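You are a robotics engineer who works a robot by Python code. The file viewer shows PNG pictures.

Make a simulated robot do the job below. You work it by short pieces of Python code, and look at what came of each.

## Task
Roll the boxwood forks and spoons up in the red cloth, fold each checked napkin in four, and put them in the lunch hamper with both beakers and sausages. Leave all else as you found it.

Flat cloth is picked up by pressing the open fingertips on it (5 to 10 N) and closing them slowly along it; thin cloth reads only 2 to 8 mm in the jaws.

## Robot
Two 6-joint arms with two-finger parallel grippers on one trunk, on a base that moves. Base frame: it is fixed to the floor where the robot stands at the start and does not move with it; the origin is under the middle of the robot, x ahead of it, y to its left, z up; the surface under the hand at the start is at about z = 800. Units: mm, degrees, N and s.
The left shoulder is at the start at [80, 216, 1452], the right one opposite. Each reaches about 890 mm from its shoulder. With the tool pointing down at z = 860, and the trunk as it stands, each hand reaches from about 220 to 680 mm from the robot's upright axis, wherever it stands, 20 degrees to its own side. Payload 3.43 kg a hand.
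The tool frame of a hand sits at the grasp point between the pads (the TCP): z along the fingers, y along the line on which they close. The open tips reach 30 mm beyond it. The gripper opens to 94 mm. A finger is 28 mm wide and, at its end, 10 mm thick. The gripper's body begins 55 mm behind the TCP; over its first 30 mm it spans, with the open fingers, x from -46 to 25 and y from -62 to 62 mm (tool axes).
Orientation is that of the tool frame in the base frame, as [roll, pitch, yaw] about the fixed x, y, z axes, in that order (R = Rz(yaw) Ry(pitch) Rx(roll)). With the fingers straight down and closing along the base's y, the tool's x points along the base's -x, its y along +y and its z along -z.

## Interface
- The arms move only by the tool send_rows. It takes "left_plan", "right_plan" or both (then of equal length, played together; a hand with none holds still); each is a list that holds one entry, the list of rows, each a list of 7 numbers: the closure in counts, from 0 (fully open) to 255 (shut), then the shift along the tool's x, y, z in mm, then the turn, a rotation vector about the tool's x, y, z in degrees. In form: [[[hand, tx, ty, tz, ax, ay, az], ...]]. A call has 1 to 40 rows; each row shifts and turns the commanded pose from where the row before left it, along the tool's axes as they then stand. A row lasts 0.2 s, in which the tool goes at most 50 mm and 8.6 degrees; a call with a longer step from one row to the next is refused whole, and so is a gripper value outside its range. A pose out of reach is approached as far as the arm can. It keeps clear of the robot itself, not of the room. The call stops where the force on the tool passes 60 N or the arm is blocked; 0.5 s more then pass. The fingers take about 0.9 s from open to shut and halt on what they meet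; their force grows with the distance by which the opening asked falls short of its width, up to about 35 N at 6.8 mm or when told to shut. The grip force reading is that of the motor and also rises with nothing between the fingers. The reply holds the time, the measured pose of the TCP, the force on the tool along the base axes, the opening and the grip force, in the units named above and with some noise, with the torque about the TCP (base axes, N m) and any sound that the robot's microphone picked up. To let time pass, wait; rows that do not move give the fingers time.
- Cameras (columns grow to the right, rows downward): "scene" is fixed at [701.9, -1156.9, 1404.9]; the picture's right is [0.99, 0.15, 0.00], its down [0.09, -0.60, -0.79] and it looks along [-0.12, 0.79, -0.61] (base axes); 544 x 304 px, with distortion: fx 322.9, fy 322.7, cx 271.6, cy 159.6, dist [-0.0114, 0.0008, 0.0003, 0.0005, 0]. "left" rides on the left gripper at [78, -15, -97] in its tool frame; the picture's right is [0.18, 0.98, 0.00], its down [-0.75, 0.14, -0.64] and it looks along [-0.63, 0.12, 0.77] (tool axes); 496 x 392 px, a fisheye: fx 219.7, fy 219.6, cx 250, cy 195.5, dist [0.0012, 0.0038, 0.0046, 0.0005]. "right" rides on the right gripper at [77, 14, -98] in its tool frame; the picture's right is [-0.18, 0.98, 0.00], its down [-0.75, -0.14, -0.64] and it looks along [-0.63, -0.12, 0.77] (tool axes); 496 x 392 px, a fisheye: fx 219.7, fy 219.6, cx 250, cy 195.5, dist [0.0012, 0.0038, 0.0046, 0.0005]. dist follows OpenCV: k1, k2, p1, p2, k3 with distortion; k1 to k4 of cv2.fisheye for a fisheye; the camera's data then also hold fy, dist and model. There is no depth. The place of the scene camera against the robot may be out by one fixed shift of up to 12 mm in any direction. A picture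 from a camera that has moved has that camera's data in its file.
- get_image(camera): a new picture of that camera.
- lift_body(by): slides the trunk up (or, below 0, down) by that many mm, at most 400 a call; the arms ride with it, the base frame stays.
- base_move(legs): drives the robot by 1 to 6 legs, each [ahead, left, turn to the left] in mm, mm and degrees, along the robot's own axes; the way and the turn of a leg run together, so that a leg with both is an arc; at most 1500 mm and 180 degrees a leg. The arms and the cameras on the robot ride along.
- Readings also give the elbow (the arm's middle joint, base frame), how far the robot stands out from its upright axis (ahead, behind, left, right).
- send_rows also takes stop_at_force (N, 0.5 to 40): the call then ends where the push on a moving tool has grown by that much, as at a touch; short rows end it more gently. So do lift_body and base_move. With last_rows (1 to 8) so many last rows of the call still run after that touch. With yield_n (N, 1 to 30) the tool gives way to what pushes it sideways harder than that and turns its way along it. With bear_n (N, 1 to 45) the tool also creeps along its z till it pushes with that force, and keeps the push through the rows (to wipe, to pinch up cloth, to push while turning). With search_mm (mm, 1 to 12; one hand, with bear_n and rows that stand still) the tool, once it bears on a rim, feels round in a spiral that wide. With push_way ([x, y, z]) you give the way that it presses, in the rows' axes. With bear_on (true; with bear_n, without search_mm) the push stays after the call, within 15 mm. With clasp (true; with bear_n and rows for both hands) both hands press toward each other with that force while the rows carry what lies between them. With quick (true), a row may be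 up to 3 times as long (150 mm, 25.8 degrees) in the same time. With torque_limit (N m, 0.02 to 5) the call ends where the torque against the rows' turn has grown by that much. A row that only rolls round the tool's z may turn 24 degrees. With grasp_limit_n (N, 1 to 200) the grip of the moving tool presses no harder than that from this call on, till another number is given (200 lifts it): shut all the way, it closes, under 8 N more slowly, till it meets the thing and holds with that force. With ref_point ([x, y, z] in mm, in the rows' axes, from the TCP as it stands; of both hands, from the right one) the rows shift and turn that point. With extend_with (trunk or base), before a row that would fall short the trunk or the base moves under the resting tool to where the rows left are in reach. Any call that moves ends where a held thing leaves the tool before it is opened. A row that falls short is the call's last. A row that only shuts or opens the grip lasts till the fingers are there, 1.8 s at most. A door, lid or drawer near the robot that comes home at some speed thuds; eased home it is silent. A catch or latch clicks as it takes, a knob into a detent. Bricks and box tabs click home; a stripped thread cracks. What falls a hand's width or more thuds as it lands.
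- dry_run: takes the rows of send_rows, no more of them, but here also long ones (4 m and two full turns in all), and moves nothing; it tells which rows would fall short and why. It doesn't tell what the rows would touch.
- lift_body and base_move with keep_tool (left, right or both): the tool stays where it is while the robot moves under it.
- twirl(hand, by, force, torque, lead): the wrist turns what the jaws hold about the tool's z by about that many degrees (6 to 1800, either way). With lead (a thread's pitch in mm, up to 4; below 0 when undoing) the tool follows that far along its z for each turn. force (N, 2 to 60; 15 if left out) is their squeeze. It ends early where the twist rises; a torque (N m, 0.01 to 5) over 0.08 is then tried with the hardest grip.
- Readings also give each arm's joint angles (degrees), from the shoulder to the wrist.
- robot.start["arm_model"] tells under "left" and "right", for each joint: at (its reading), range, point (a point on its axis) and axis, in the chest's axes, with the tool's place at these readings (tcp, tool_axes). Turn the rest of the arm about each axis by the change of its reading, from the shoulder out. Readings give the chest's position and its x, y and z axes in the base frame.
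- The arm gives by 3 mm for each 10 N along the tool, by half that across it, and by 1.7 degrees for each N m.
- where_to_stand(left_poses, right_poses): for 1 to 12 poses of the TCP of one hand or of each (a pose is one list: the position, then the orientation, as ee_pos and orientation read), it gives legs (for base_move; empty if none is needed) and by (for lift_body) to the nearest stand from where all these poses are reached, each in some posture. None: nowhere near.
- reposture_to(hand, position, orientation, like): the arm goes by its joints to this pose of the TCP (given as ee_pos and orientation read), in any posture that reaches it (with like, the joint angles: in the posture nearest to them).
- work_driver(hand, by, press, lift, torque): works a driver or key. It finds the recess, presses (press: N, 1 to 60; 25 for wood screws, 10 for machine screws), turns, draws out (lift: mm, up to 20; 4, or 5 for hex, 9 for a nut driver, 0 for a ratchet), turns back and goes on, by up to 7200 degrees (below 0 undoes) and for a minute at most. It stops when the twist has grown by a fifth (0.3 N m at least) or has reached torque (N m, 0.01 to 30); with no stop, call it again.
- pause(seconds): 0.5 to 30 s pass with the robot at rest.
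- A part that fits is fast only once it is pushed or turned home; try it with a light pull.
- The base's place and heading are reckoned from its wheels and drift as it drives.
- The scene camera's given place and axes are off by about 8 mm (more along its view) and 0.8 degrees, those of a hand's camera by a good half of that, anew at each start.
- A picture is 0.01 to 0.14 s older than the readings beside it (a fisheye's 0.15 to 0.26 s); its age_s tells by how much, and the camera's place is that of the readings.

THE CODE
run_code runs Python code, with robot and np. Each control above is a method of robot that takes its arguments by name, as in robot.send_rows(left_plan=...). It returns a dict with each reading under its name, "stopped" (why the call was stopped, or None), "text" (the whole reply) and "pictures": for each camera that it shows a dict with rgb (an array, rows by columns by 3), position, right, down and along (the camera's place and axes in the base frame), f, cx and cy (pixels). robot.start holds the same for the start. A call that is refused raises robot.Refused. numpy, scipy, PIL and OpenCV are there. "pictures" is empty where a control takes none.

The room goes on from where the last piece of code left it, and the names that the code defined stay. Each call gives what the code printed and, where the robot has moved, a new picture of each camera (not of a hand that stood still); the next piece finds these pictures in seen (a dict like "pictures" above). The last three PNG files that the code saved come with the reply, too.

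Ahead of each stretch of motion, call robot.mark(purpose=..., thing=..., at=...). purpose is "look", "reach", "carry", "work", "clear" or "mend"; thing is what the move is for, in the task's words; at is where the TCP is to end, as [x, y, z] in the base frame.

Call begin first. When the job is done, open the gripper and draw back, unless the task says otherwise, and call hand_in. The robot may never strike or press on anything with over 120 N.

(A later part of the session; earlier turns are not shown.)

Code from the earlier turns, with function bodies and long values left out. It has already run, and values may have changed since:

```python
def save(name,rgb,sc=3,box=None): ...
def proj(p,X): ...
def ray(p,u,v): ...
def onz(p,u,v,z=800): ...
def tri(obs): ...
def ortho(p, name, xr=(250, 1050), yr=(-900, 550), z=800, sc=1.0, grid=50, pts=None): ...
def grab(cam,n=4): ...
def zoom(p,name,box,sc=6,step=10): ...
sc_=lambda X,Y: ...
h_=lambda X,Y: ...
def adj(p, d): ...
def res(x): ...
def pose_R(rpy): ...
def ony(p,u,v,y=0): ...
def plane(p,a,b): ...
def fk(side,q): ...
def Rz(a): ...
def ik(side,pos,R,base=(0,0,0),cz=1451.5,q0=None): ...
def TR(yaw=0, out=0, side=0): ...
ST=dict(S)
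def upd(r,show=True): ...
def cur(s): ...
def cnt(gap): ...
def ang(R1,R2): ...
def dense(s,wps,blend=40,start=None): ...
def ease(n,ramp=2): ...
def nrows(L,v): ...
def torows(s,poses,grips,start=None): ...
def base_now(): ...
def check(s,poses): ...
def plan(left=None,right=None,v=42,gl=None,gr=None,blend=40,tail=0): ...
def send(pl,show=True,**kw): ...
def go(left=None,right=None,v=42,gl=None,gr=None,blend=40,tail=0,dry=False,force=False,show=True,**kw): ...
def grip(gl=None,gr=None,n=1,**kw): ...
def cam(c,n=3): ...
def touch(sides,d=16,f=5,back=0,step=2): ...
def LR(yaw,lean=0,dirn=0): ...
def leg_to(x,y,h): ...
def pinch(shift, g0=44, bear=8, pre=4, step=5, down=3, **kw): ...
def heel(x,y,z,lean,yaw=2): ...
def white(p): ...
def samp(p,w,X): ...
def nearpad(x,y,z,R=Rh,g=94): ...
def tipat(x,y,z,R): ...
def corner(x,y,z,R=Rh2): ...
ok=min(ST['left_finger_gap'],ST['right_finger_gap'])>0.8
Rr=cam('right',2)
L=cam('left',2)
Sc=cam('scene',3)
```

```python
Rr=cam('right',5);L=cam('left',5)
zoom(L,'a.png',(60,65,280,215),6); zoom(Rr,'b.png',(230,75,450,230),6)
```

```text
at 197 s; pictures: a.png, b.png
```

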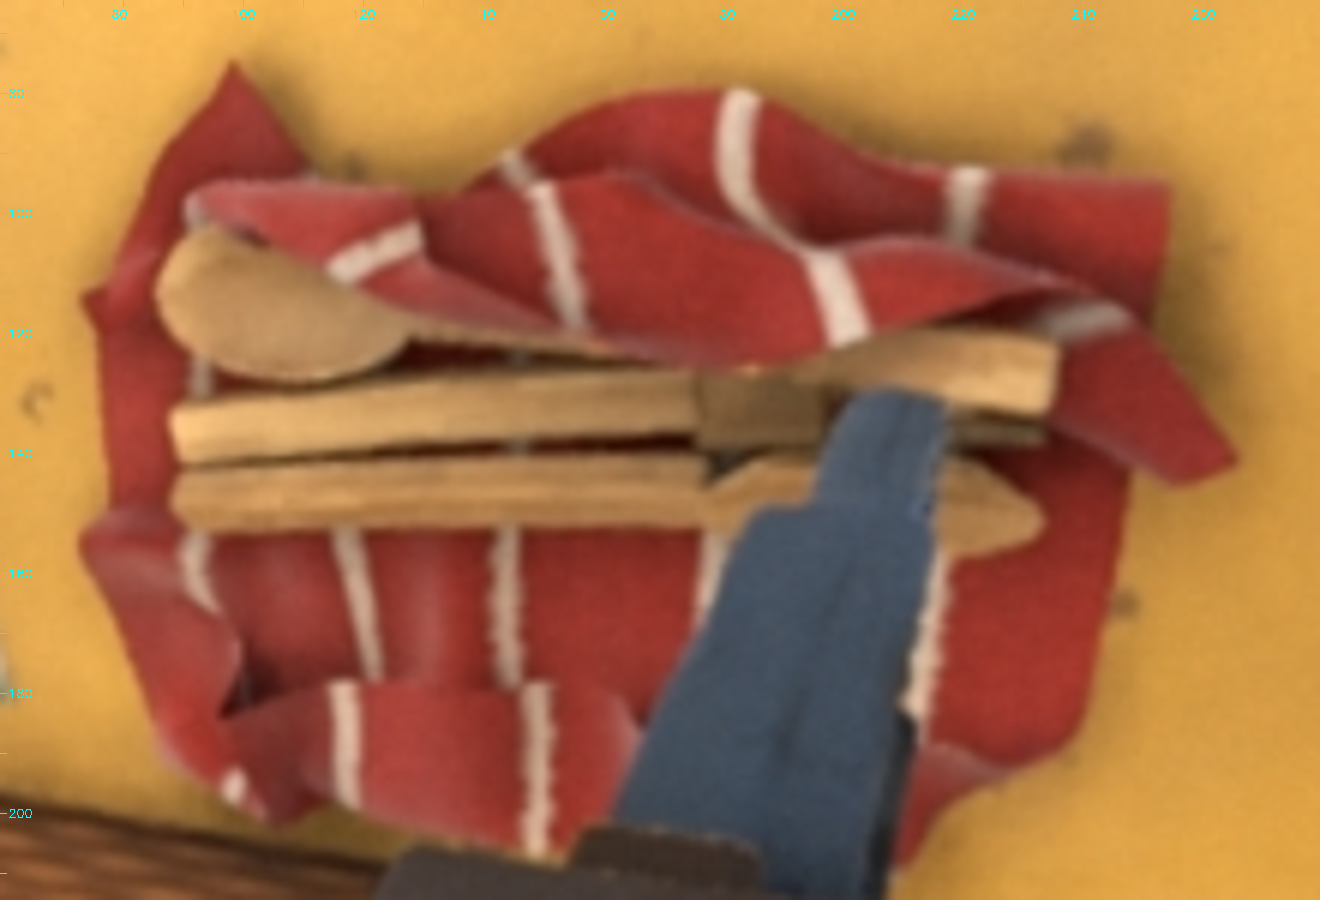

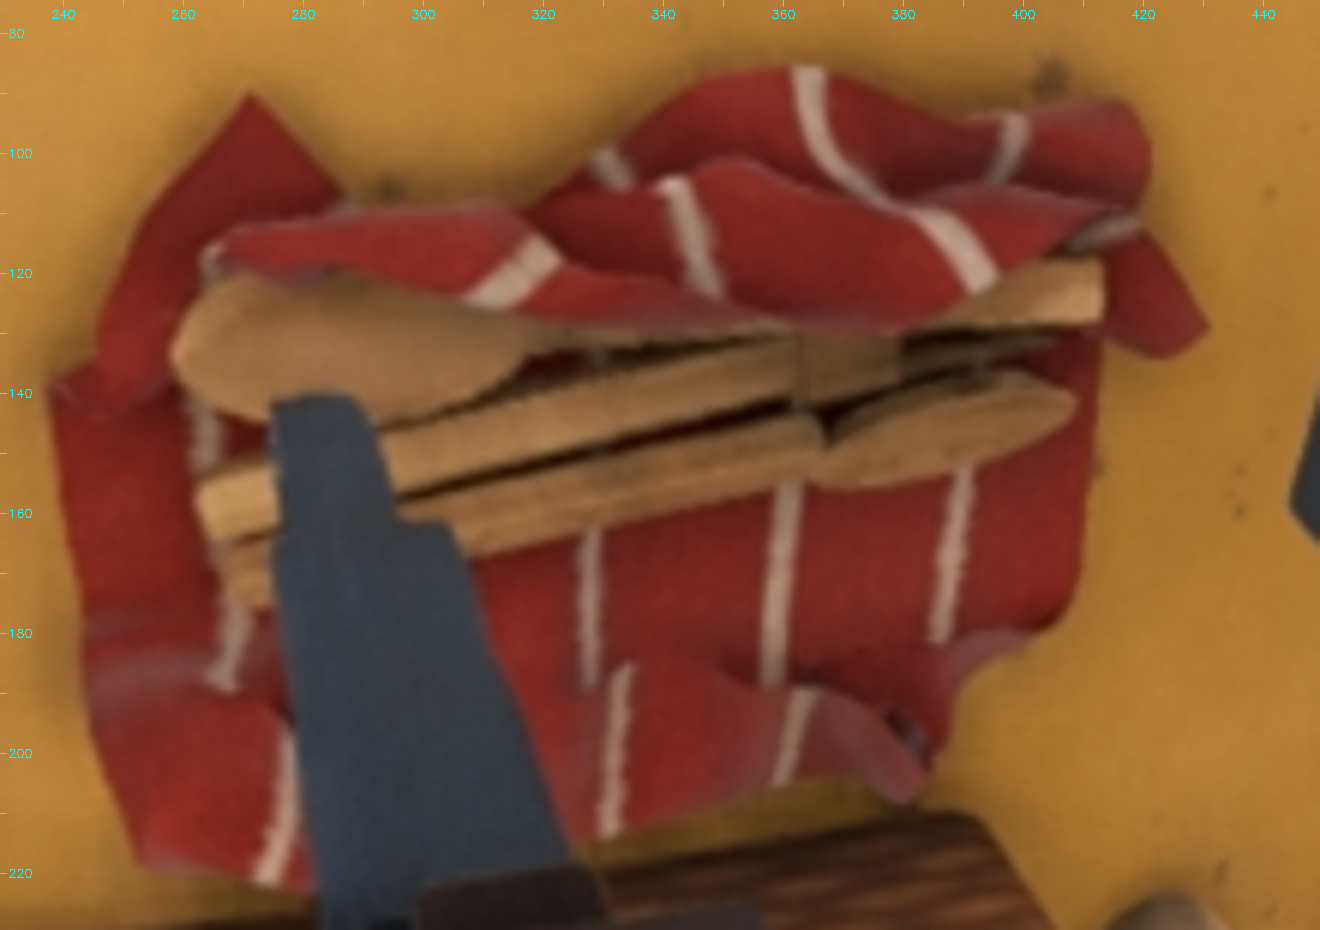

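```python
for n,a,b in [('flag tip',(265.5,141.5),(431,129)),('flag 2',(256,145),(424,134)),('flag s1 out',(247,117),(419,111)),('flag s1 in',(234,119),(408,115)),('s2 top',(201,121),(394,122)),('s3 top',(155,119),(348,124)),('s4',(116,110),(310,125)),('s4b',(128,104),(320,115)),('rc',(98.5,75),(271,90)),('bulge s2',(182,80),(364,86)),('bulge s1',(221,93),(398,94)),('sp2 end',(236,127),(413,123)),('sp2 tip',(85.5,112),(258,133)),('hem s3',(149,178),(333.5,185)),('hem s3 far',(149,206),(331,214))]:
    X,e=tri([(L,*a),(Rr,*b)]); print(n,X.round(0),e[0])
```

```text
flag tip [ 491. -212.  818.] [-0.1  0.3]
flag 2 [ 499. -220.  814.] [-0.1  0.7]
flag s1 out [ 469. -238.  817.] [0.  0.1]
flag s1 in [ 477. -250.  811.] [-0.1  0.4]
s2 top [ 481. -282.  828.] [-0.1  0.6]
s3 top [ 490. -335.  815.] [ 0.2 -0.9]
s4 [ 485. -381.  822.] [-0.2  0.9]
s4b [ 477. -368.  817.] [ 0.  -0.1]
rc [ 449. -417.  805.] [-0.   0.2]
bulge s2 [ 446. -313.  807.] [-0.   0.3]
bulge s1 [ 452. -269.  812.] [-0.1  0.3]
sp2 end [ 483. -246.  819.] [-0.3  1.2]
sp2 tip [ 496. -436.  806.] [-0.   0.3]
hem s3 [ 575. -343.  803.] [-0.   0.1]
hem s3 far [ 621. -343.  806.] [-0.1  0.8]
at 197 s; pictures: none, as the robot has not moved
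```

```python
robot.mark(purpose='mend',thing='red cloth',at=[458,-421,831])
go(right=[([455,-423,880],LR(4,6)),([455,-421,837],LR(4,6))],gr=cnt(44),v=25,tail=1,show=False)
r=pinch({'right':(0,0)},g0=44,bear=7,step=5,down=4)
Rr=cam('right',2);L=cam('left',2)
zoom(L,'a.png',(40,45,280,215),5); zoom(Rr,'b.png',(150,80,450,260),4)
```

```text
t 202.1 stopped None
  left [479.3, -232.5, 934.8] [178.6, -6.3, -175.5] F [1.9, -0.5, 0.5] gap 51.8 0.1
  right [454.9, -420.5, 831.1] [-179.8, 5.7, -175.9] F [-1.9, -0.7, 6.4] gap 1.3 35.0
  > right joints allow a turn about the tool's z of: [150.0, -180.0]
at 203 s; pictures: scene, right, a.png, b.png
```

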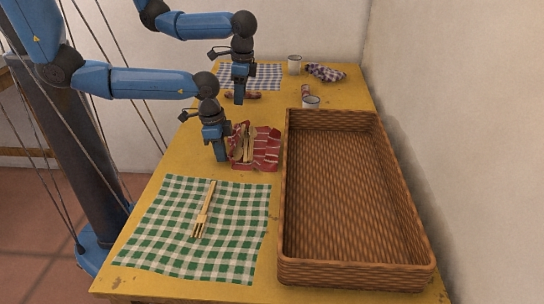

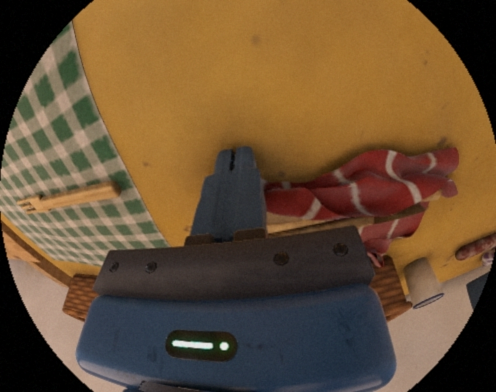

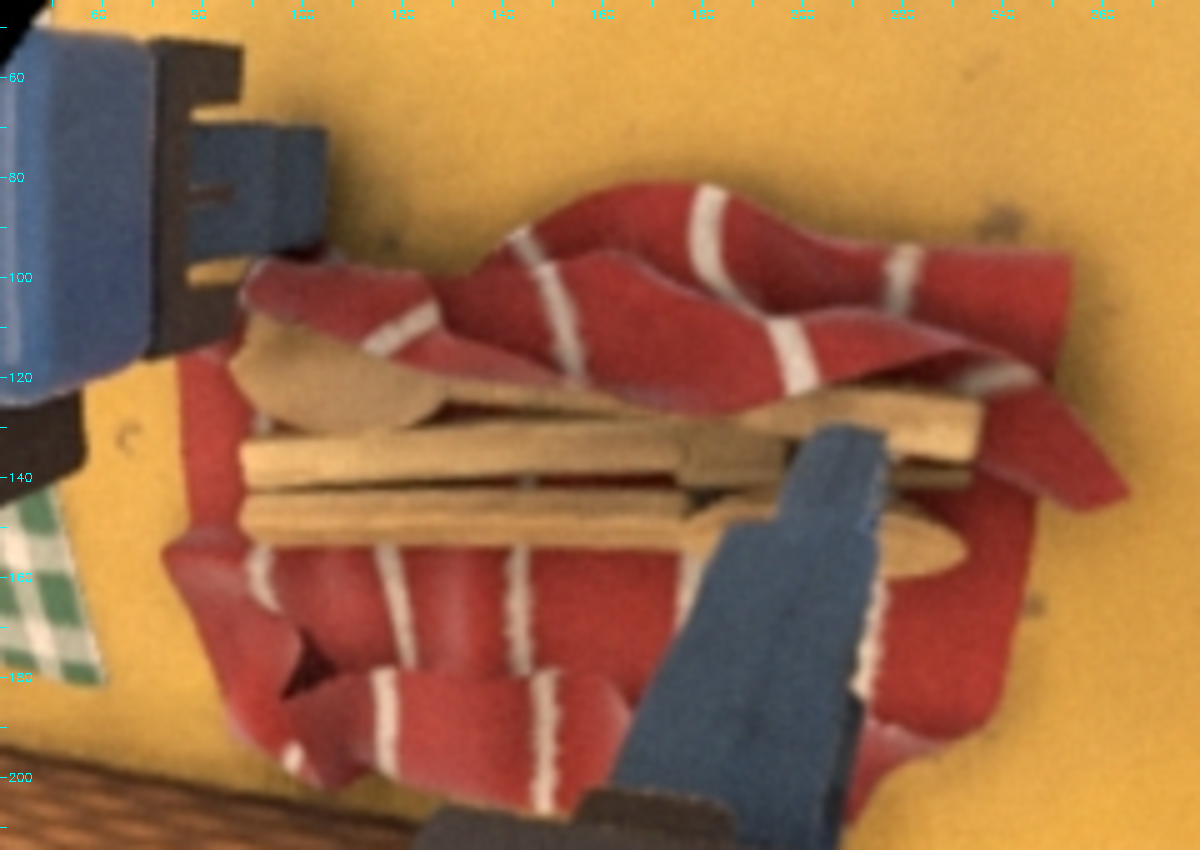

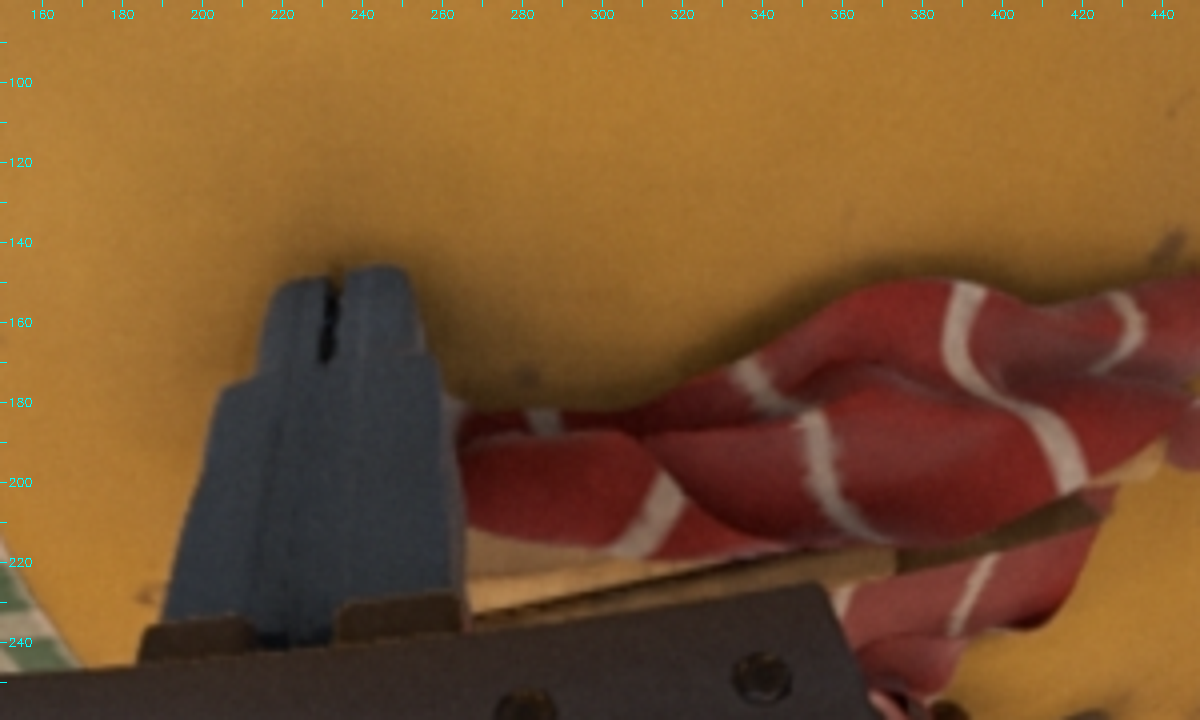

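```python
robot.mark(purpose='mend',thing='red cloth',at=[350,-440,855])
go(right=[([425,-428,850],LR(4,8)),([352,-442,858],LR(4,10))],v=14)
Rr=cam('right',2);L=cam('left',2);Sc=cam('scene',2)
zoom(L,'a.png',(20,0,300,215),4); ortho(L,'b.png',xr=(300,660),yr=(-520,-170),z=804,sc=3); zoom(Sc,'c.png',(160,90,300,190),8)
```

```text
t 205.7 stopped None
  left [479.8, -232.9, 934.8] [178.6, -6.4, -175.5] F [2.4, -0.4, 1.2] gap 51.8 0.2
  right [352.0, -442.8, 855.2] [-179.3, 10.2, -176.0] F [-0.4, -1.5, -0.3] gap 1.0 34.7
  > right joints allow a turn about the tool's z of: [150.0, -190.0]
at 206 s; pictures: scene, right, a.png, b.png, c.png
```

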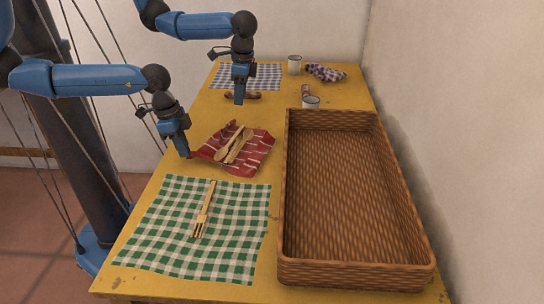

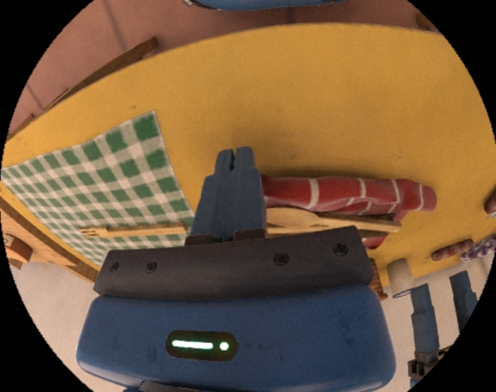

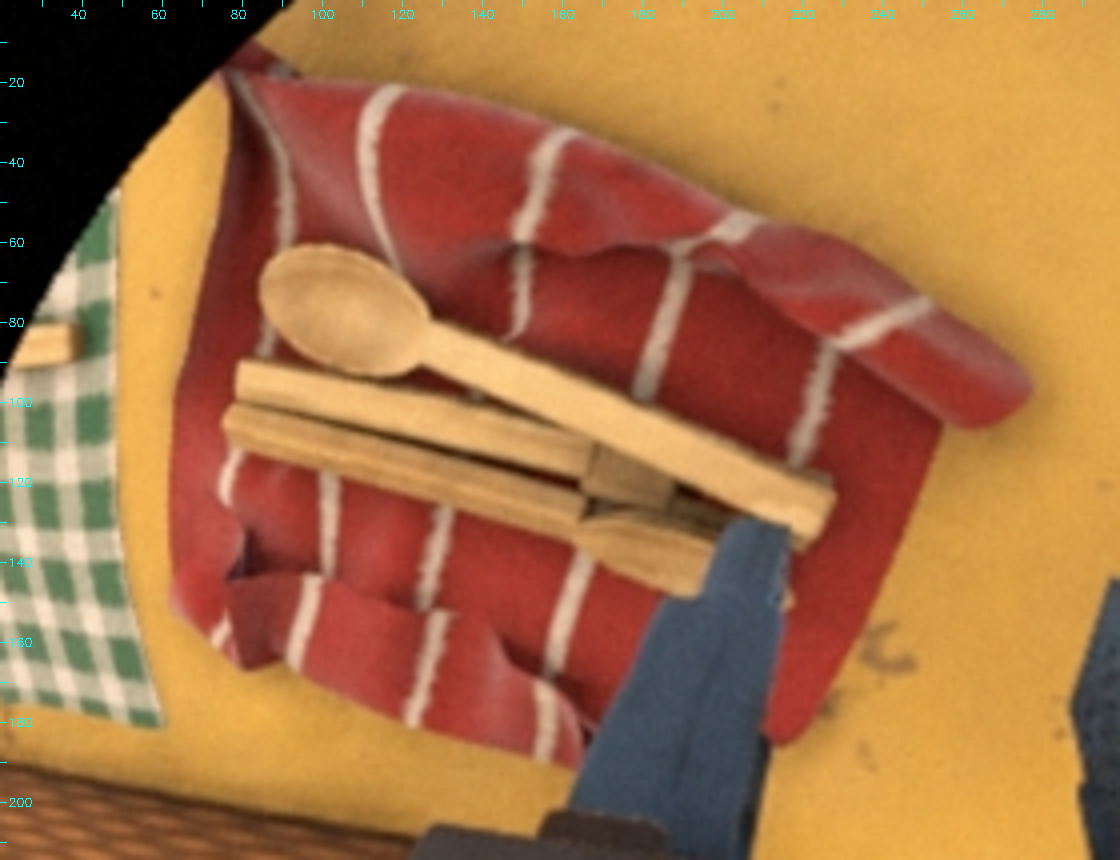

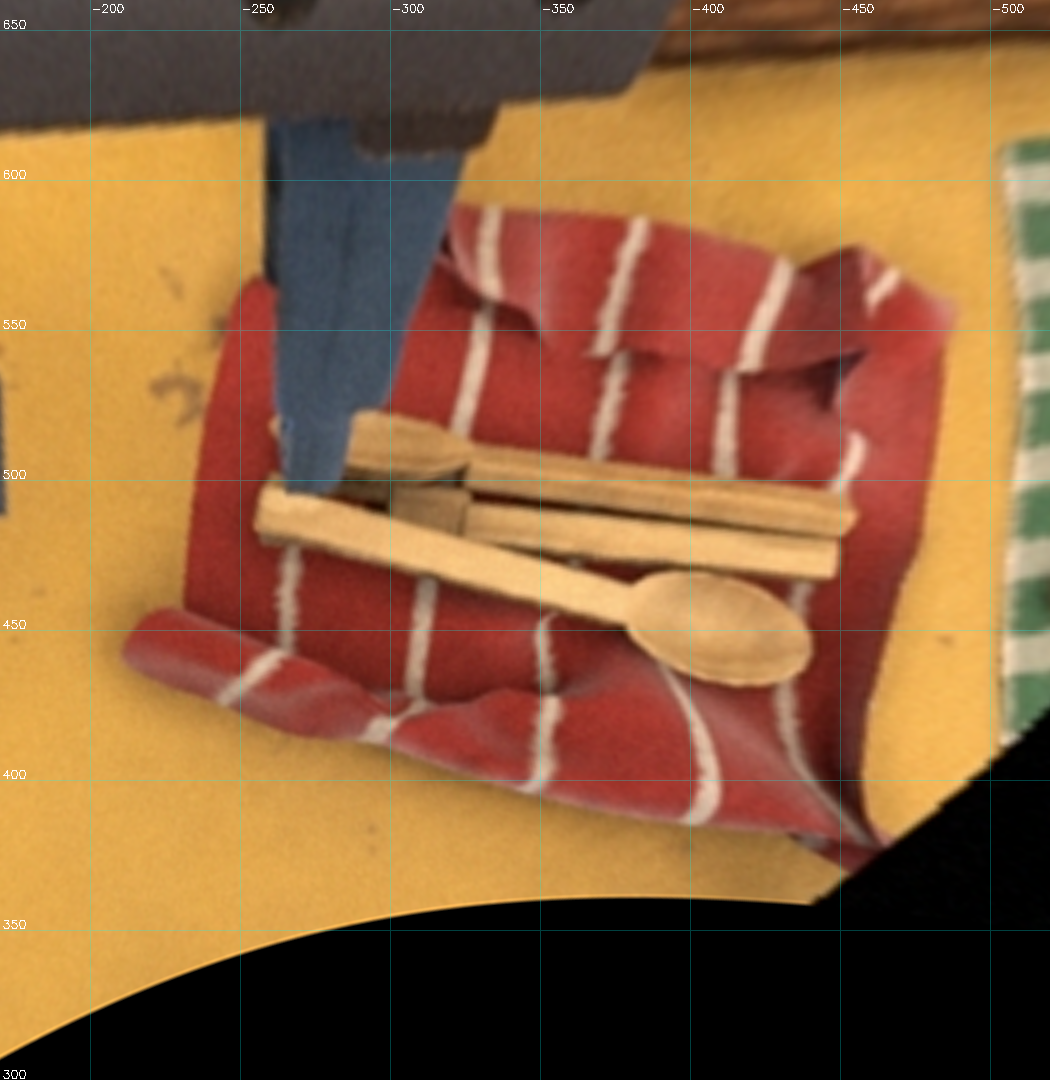

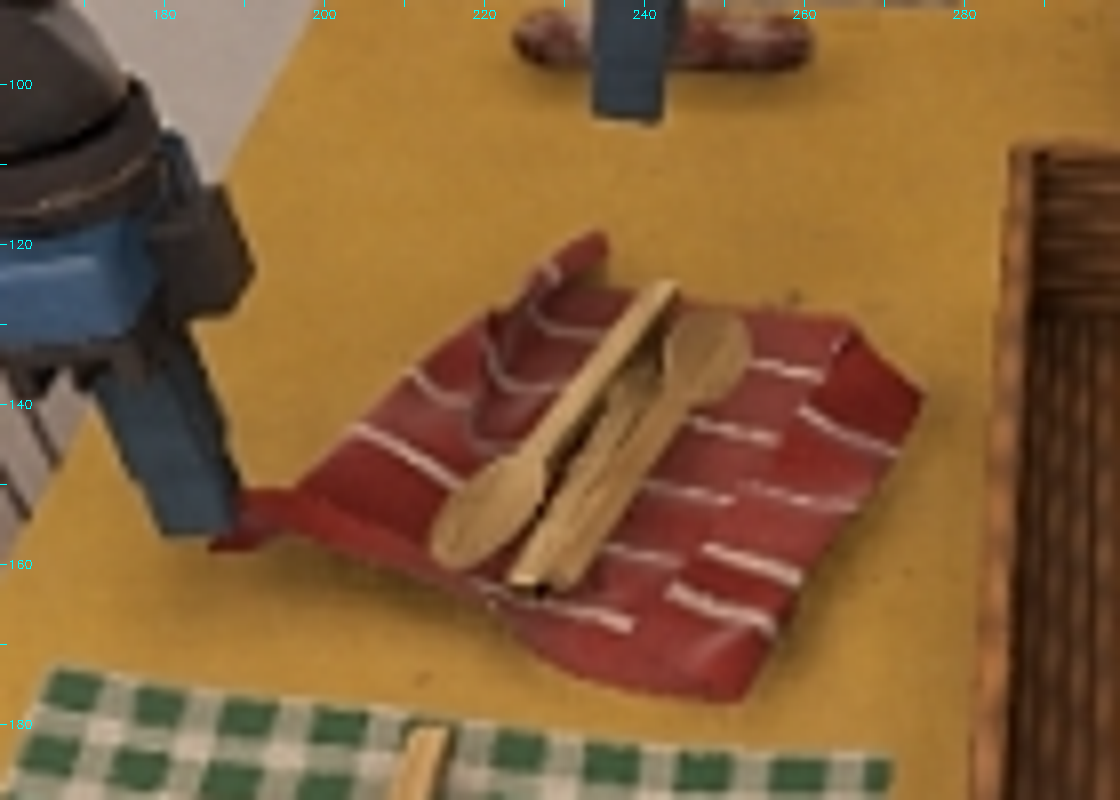

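```python
robot.mark(purpose='mend',thing='red cloth',at=[430,-222,890])
go(left=[([440,-205,885],TR(-25))],v=25)
Rr=cam('right',3);L=cam('left',3);Sc=cam('scene',3)
zoom(L,'a.png',(40,20,340,240),4); zoom(Rr,'b.png',(250,150,470,260),6); zoom(Sc,'c.png',(180,105,290,185),11)
```

```text
t 207.8 stopped None
  left [439.4, -205.2, 884.7] [179.7, -0.1, 155.0] F [2.5, -0.7, 1.9] gap 51.8 0.1
  right [352.0, -443.1, 855.6] [-179.3, 10.2, -176.1] F [0.0, -1.5, -0.2] gap 1.0 34.9
  > left joints allow a turn about the tool's z of: [160.0, -180.0]
at 208 s; pictures: scene, left, a.png, b.png, c.png
```

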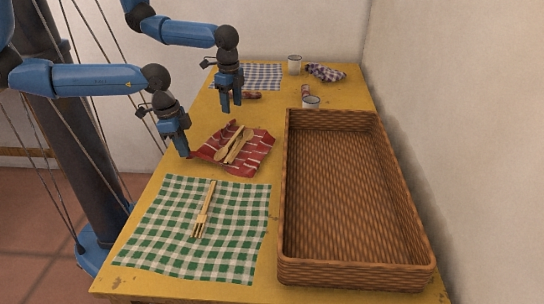

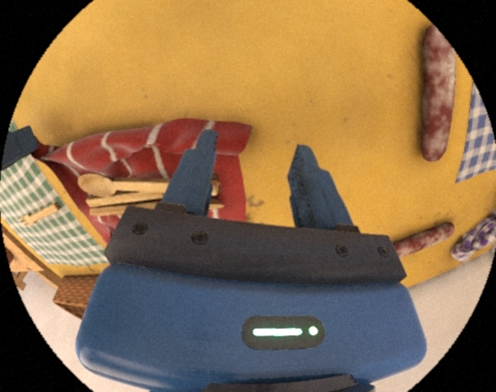

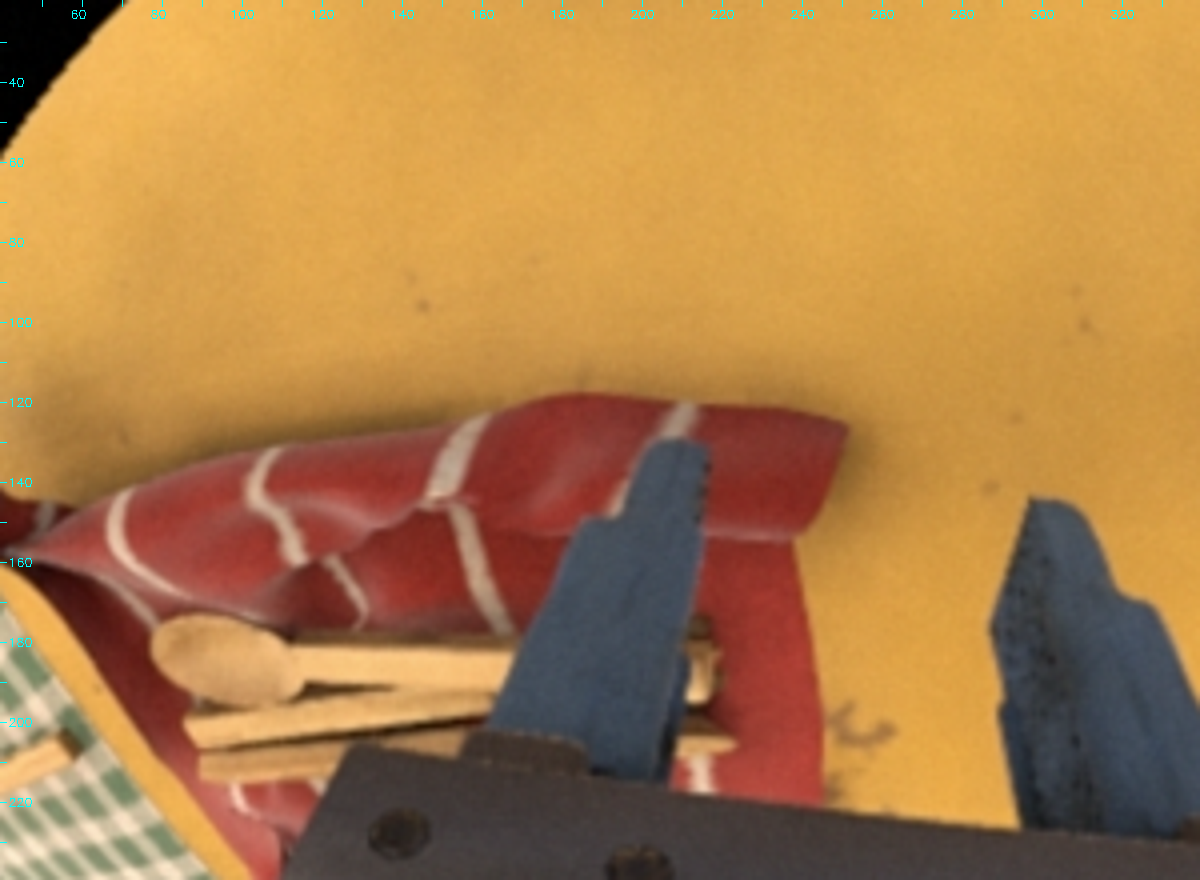

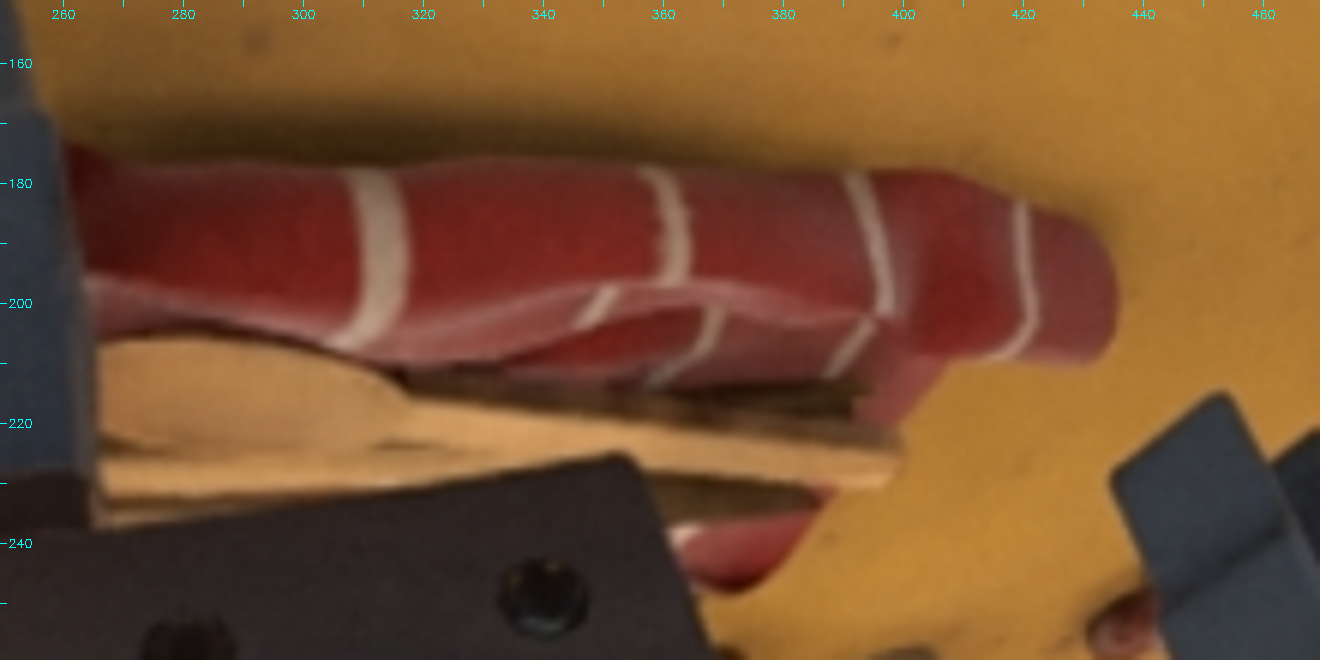

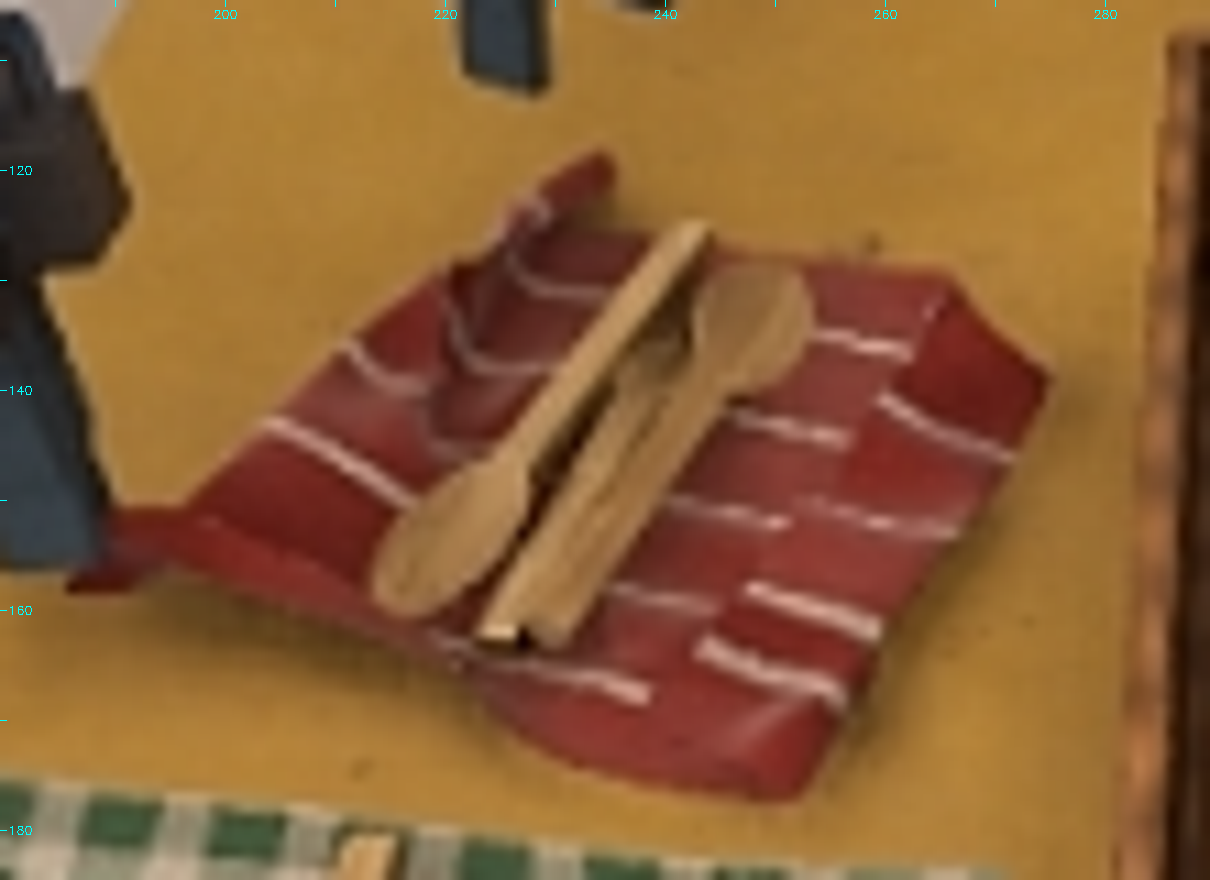

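```python
for n,a,b in [('tube end near',(251,126),(434,192)),('s1 near',(211,120),(420,183)),('s2',(161,124),(392,178))]:
    X,e=tri([(L,*a),(Rr,*b)]); print(n,X.round(0),e[0])
ortho(L,'a.png',xr=(360,520),yr=(-360,-180),z=815,sc=5,grid=20)
```

```text
tube end near [ 438. -209.  804.] [-0.8  3.1]
s1 near [ 423. -241.  800.] [-0.5  2.2]
s2 [ 412. -289.  799.] [-0.5  2.2]
at 208 s; pictures: a.png
```

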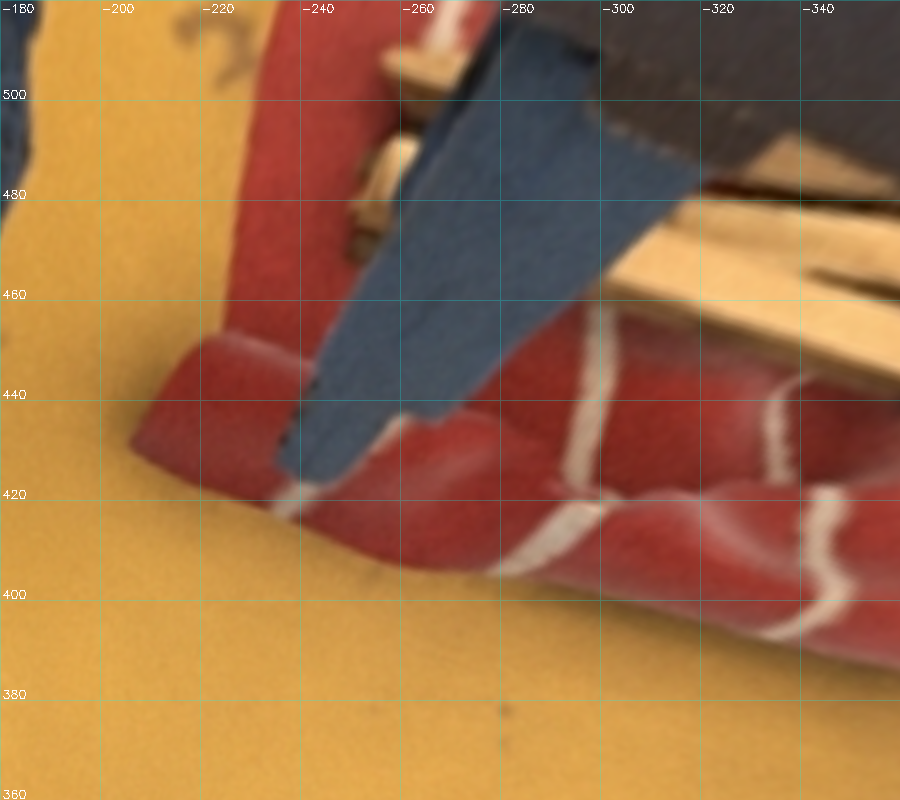

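```python
robot.mark(purpose='mend',thing='red cloth',at=[435,-234,838])
go(left=[([435,-230,878],TR(-100)),([435,-234,838],TR(-110))],gl=cnt(46),v=42,tail=1,show=False)
r=grip(gl=255,grasp_limit_n=200)
go(left=[([425,-228,865],TR(-106)),([385,-212,880],TR(-98))],right=[([345,-443,868],LR(4,10)),([335,-440,876],LR(4,10))],v=14)
Rr=cam('right',2);L=cam('left',2);Sc=cam('scene',2)
zoom(L,'a.png',(60,60,460,260),3); zoom(Rr,'b.png',(200,100,496,280),4); zoom(Sc,'c.png',(160,95,290,185),9)
```

```text
t 211.8 stopped None
  left [436.1, -234.7, 838.5] [180.0, 0.1, 69.8] F [2.0, -0.1, 1.4] gap 2.2 35.2
  right [352.0, -443.2, 855.6] [-179.3, 10.2, -176.1] F [0.0, -1.6, -0.3] gap 1.0 35.3
  > left joints allow a turn about the tool's z of: [80.0, -260.0]
t 213.9 stopped None
  left [384.7, -211.7, 879.9] [179.6, 0.2, 82.2] F [2.5, -1.9, 0.3] gap 2.2 34.7
  right [334.8, -440.4, 875.7] [-178.9, 9.9, -175.7] F [0.6, -1.9, -1.7] gap 1.0 34.5
  > left joints allow a turn about the tool's z of: [90.0, -240.0]
  > right joints allow a turn about the tool's z of: [140.0, -190.0]
at 214 s; pictures: scene, right, left, a.png, b.png, c.png
```

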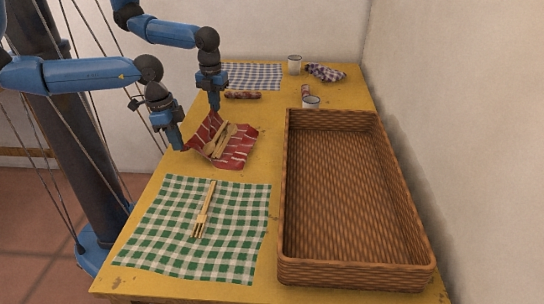

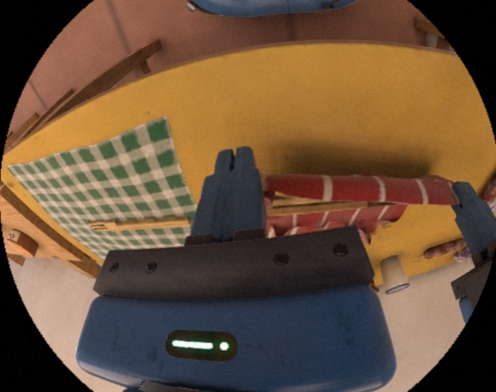

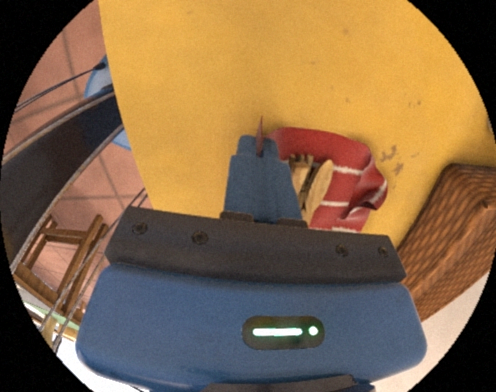

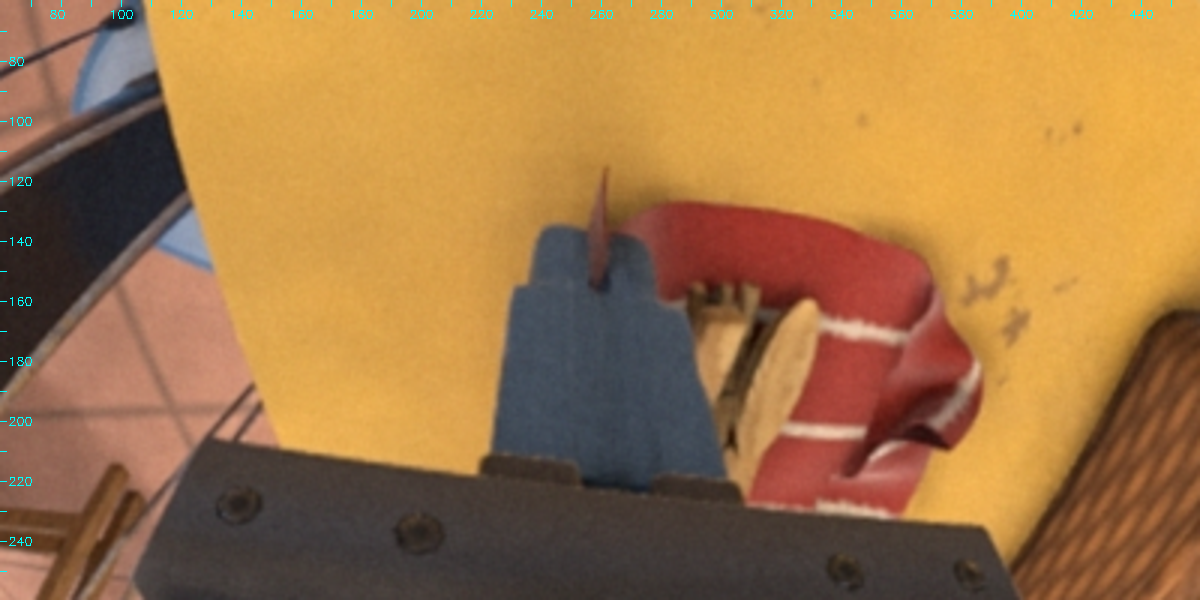

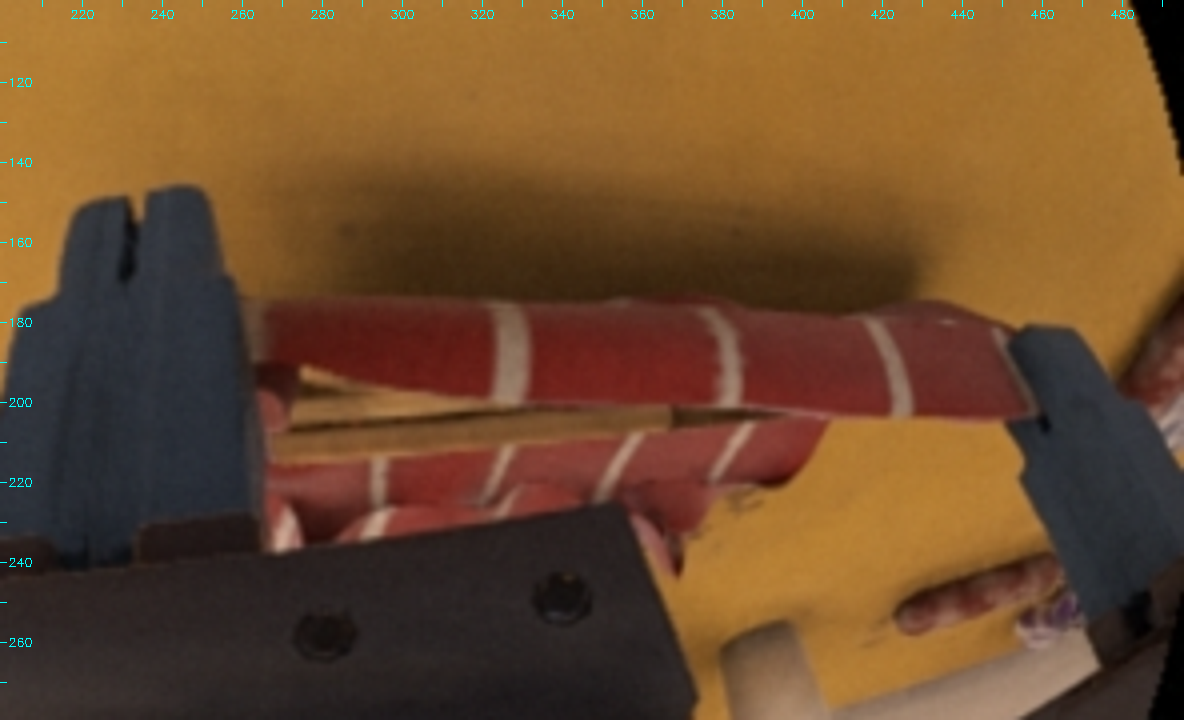

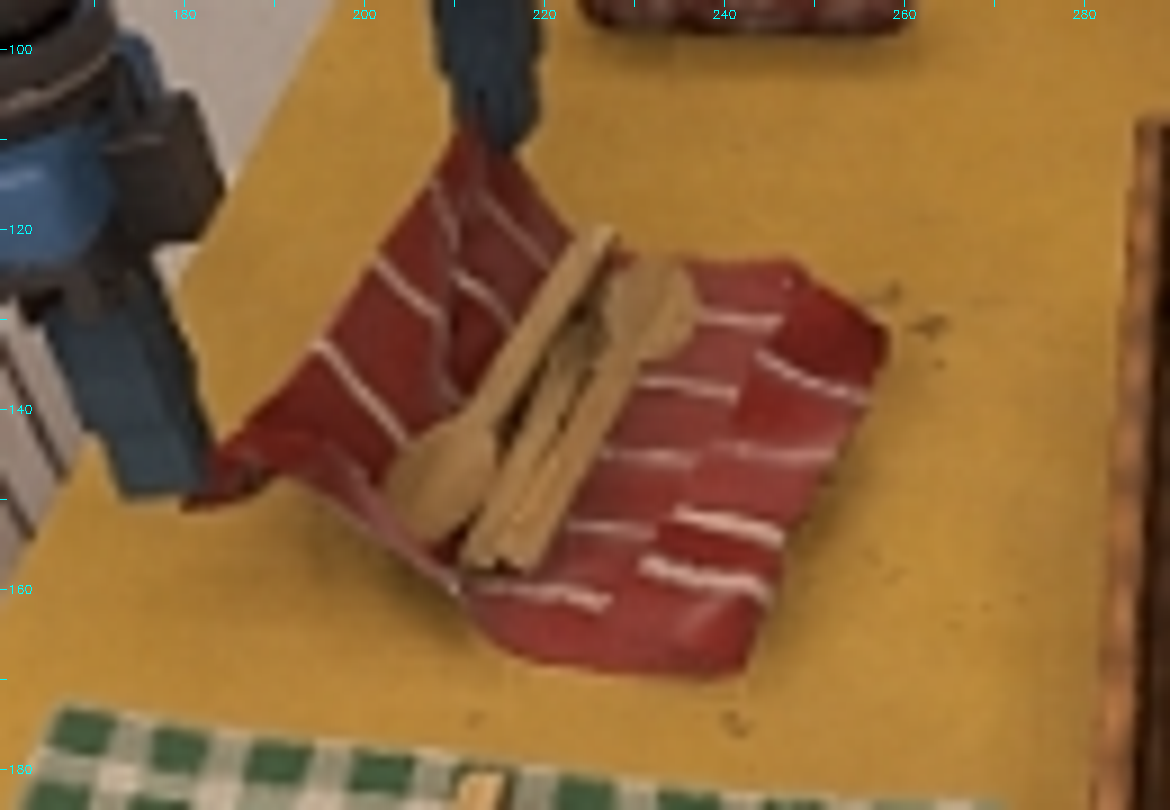

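```python
robot.mark(purpose='mend',thing='red cloth',at=[330,-205,868])
go(left=[([332,-205,868],TR(-92))],right=[([315,-436,850],LR(4,10))],v=14,show=False)
grip(gl=cnt(50),show=False)
go(left=[([340,-195,905],TR(-80)),([400,-190,940],TR(-10))],v=42,show=False)
Rr=cam('right',2);L=cam('left',2);Sc=cam('scene',2)
ortho(L,'a.png',xr=(260,600),yr=(-500,-150),z=803,sc=3); zoom(Rr,'b.png',(200,100,496,280),4); zoom(Sc,'c.png',(150,95,280,185),9)
```

```text
at 220 s; pictures: scene, right, left, a.png, b.png, c.png
```

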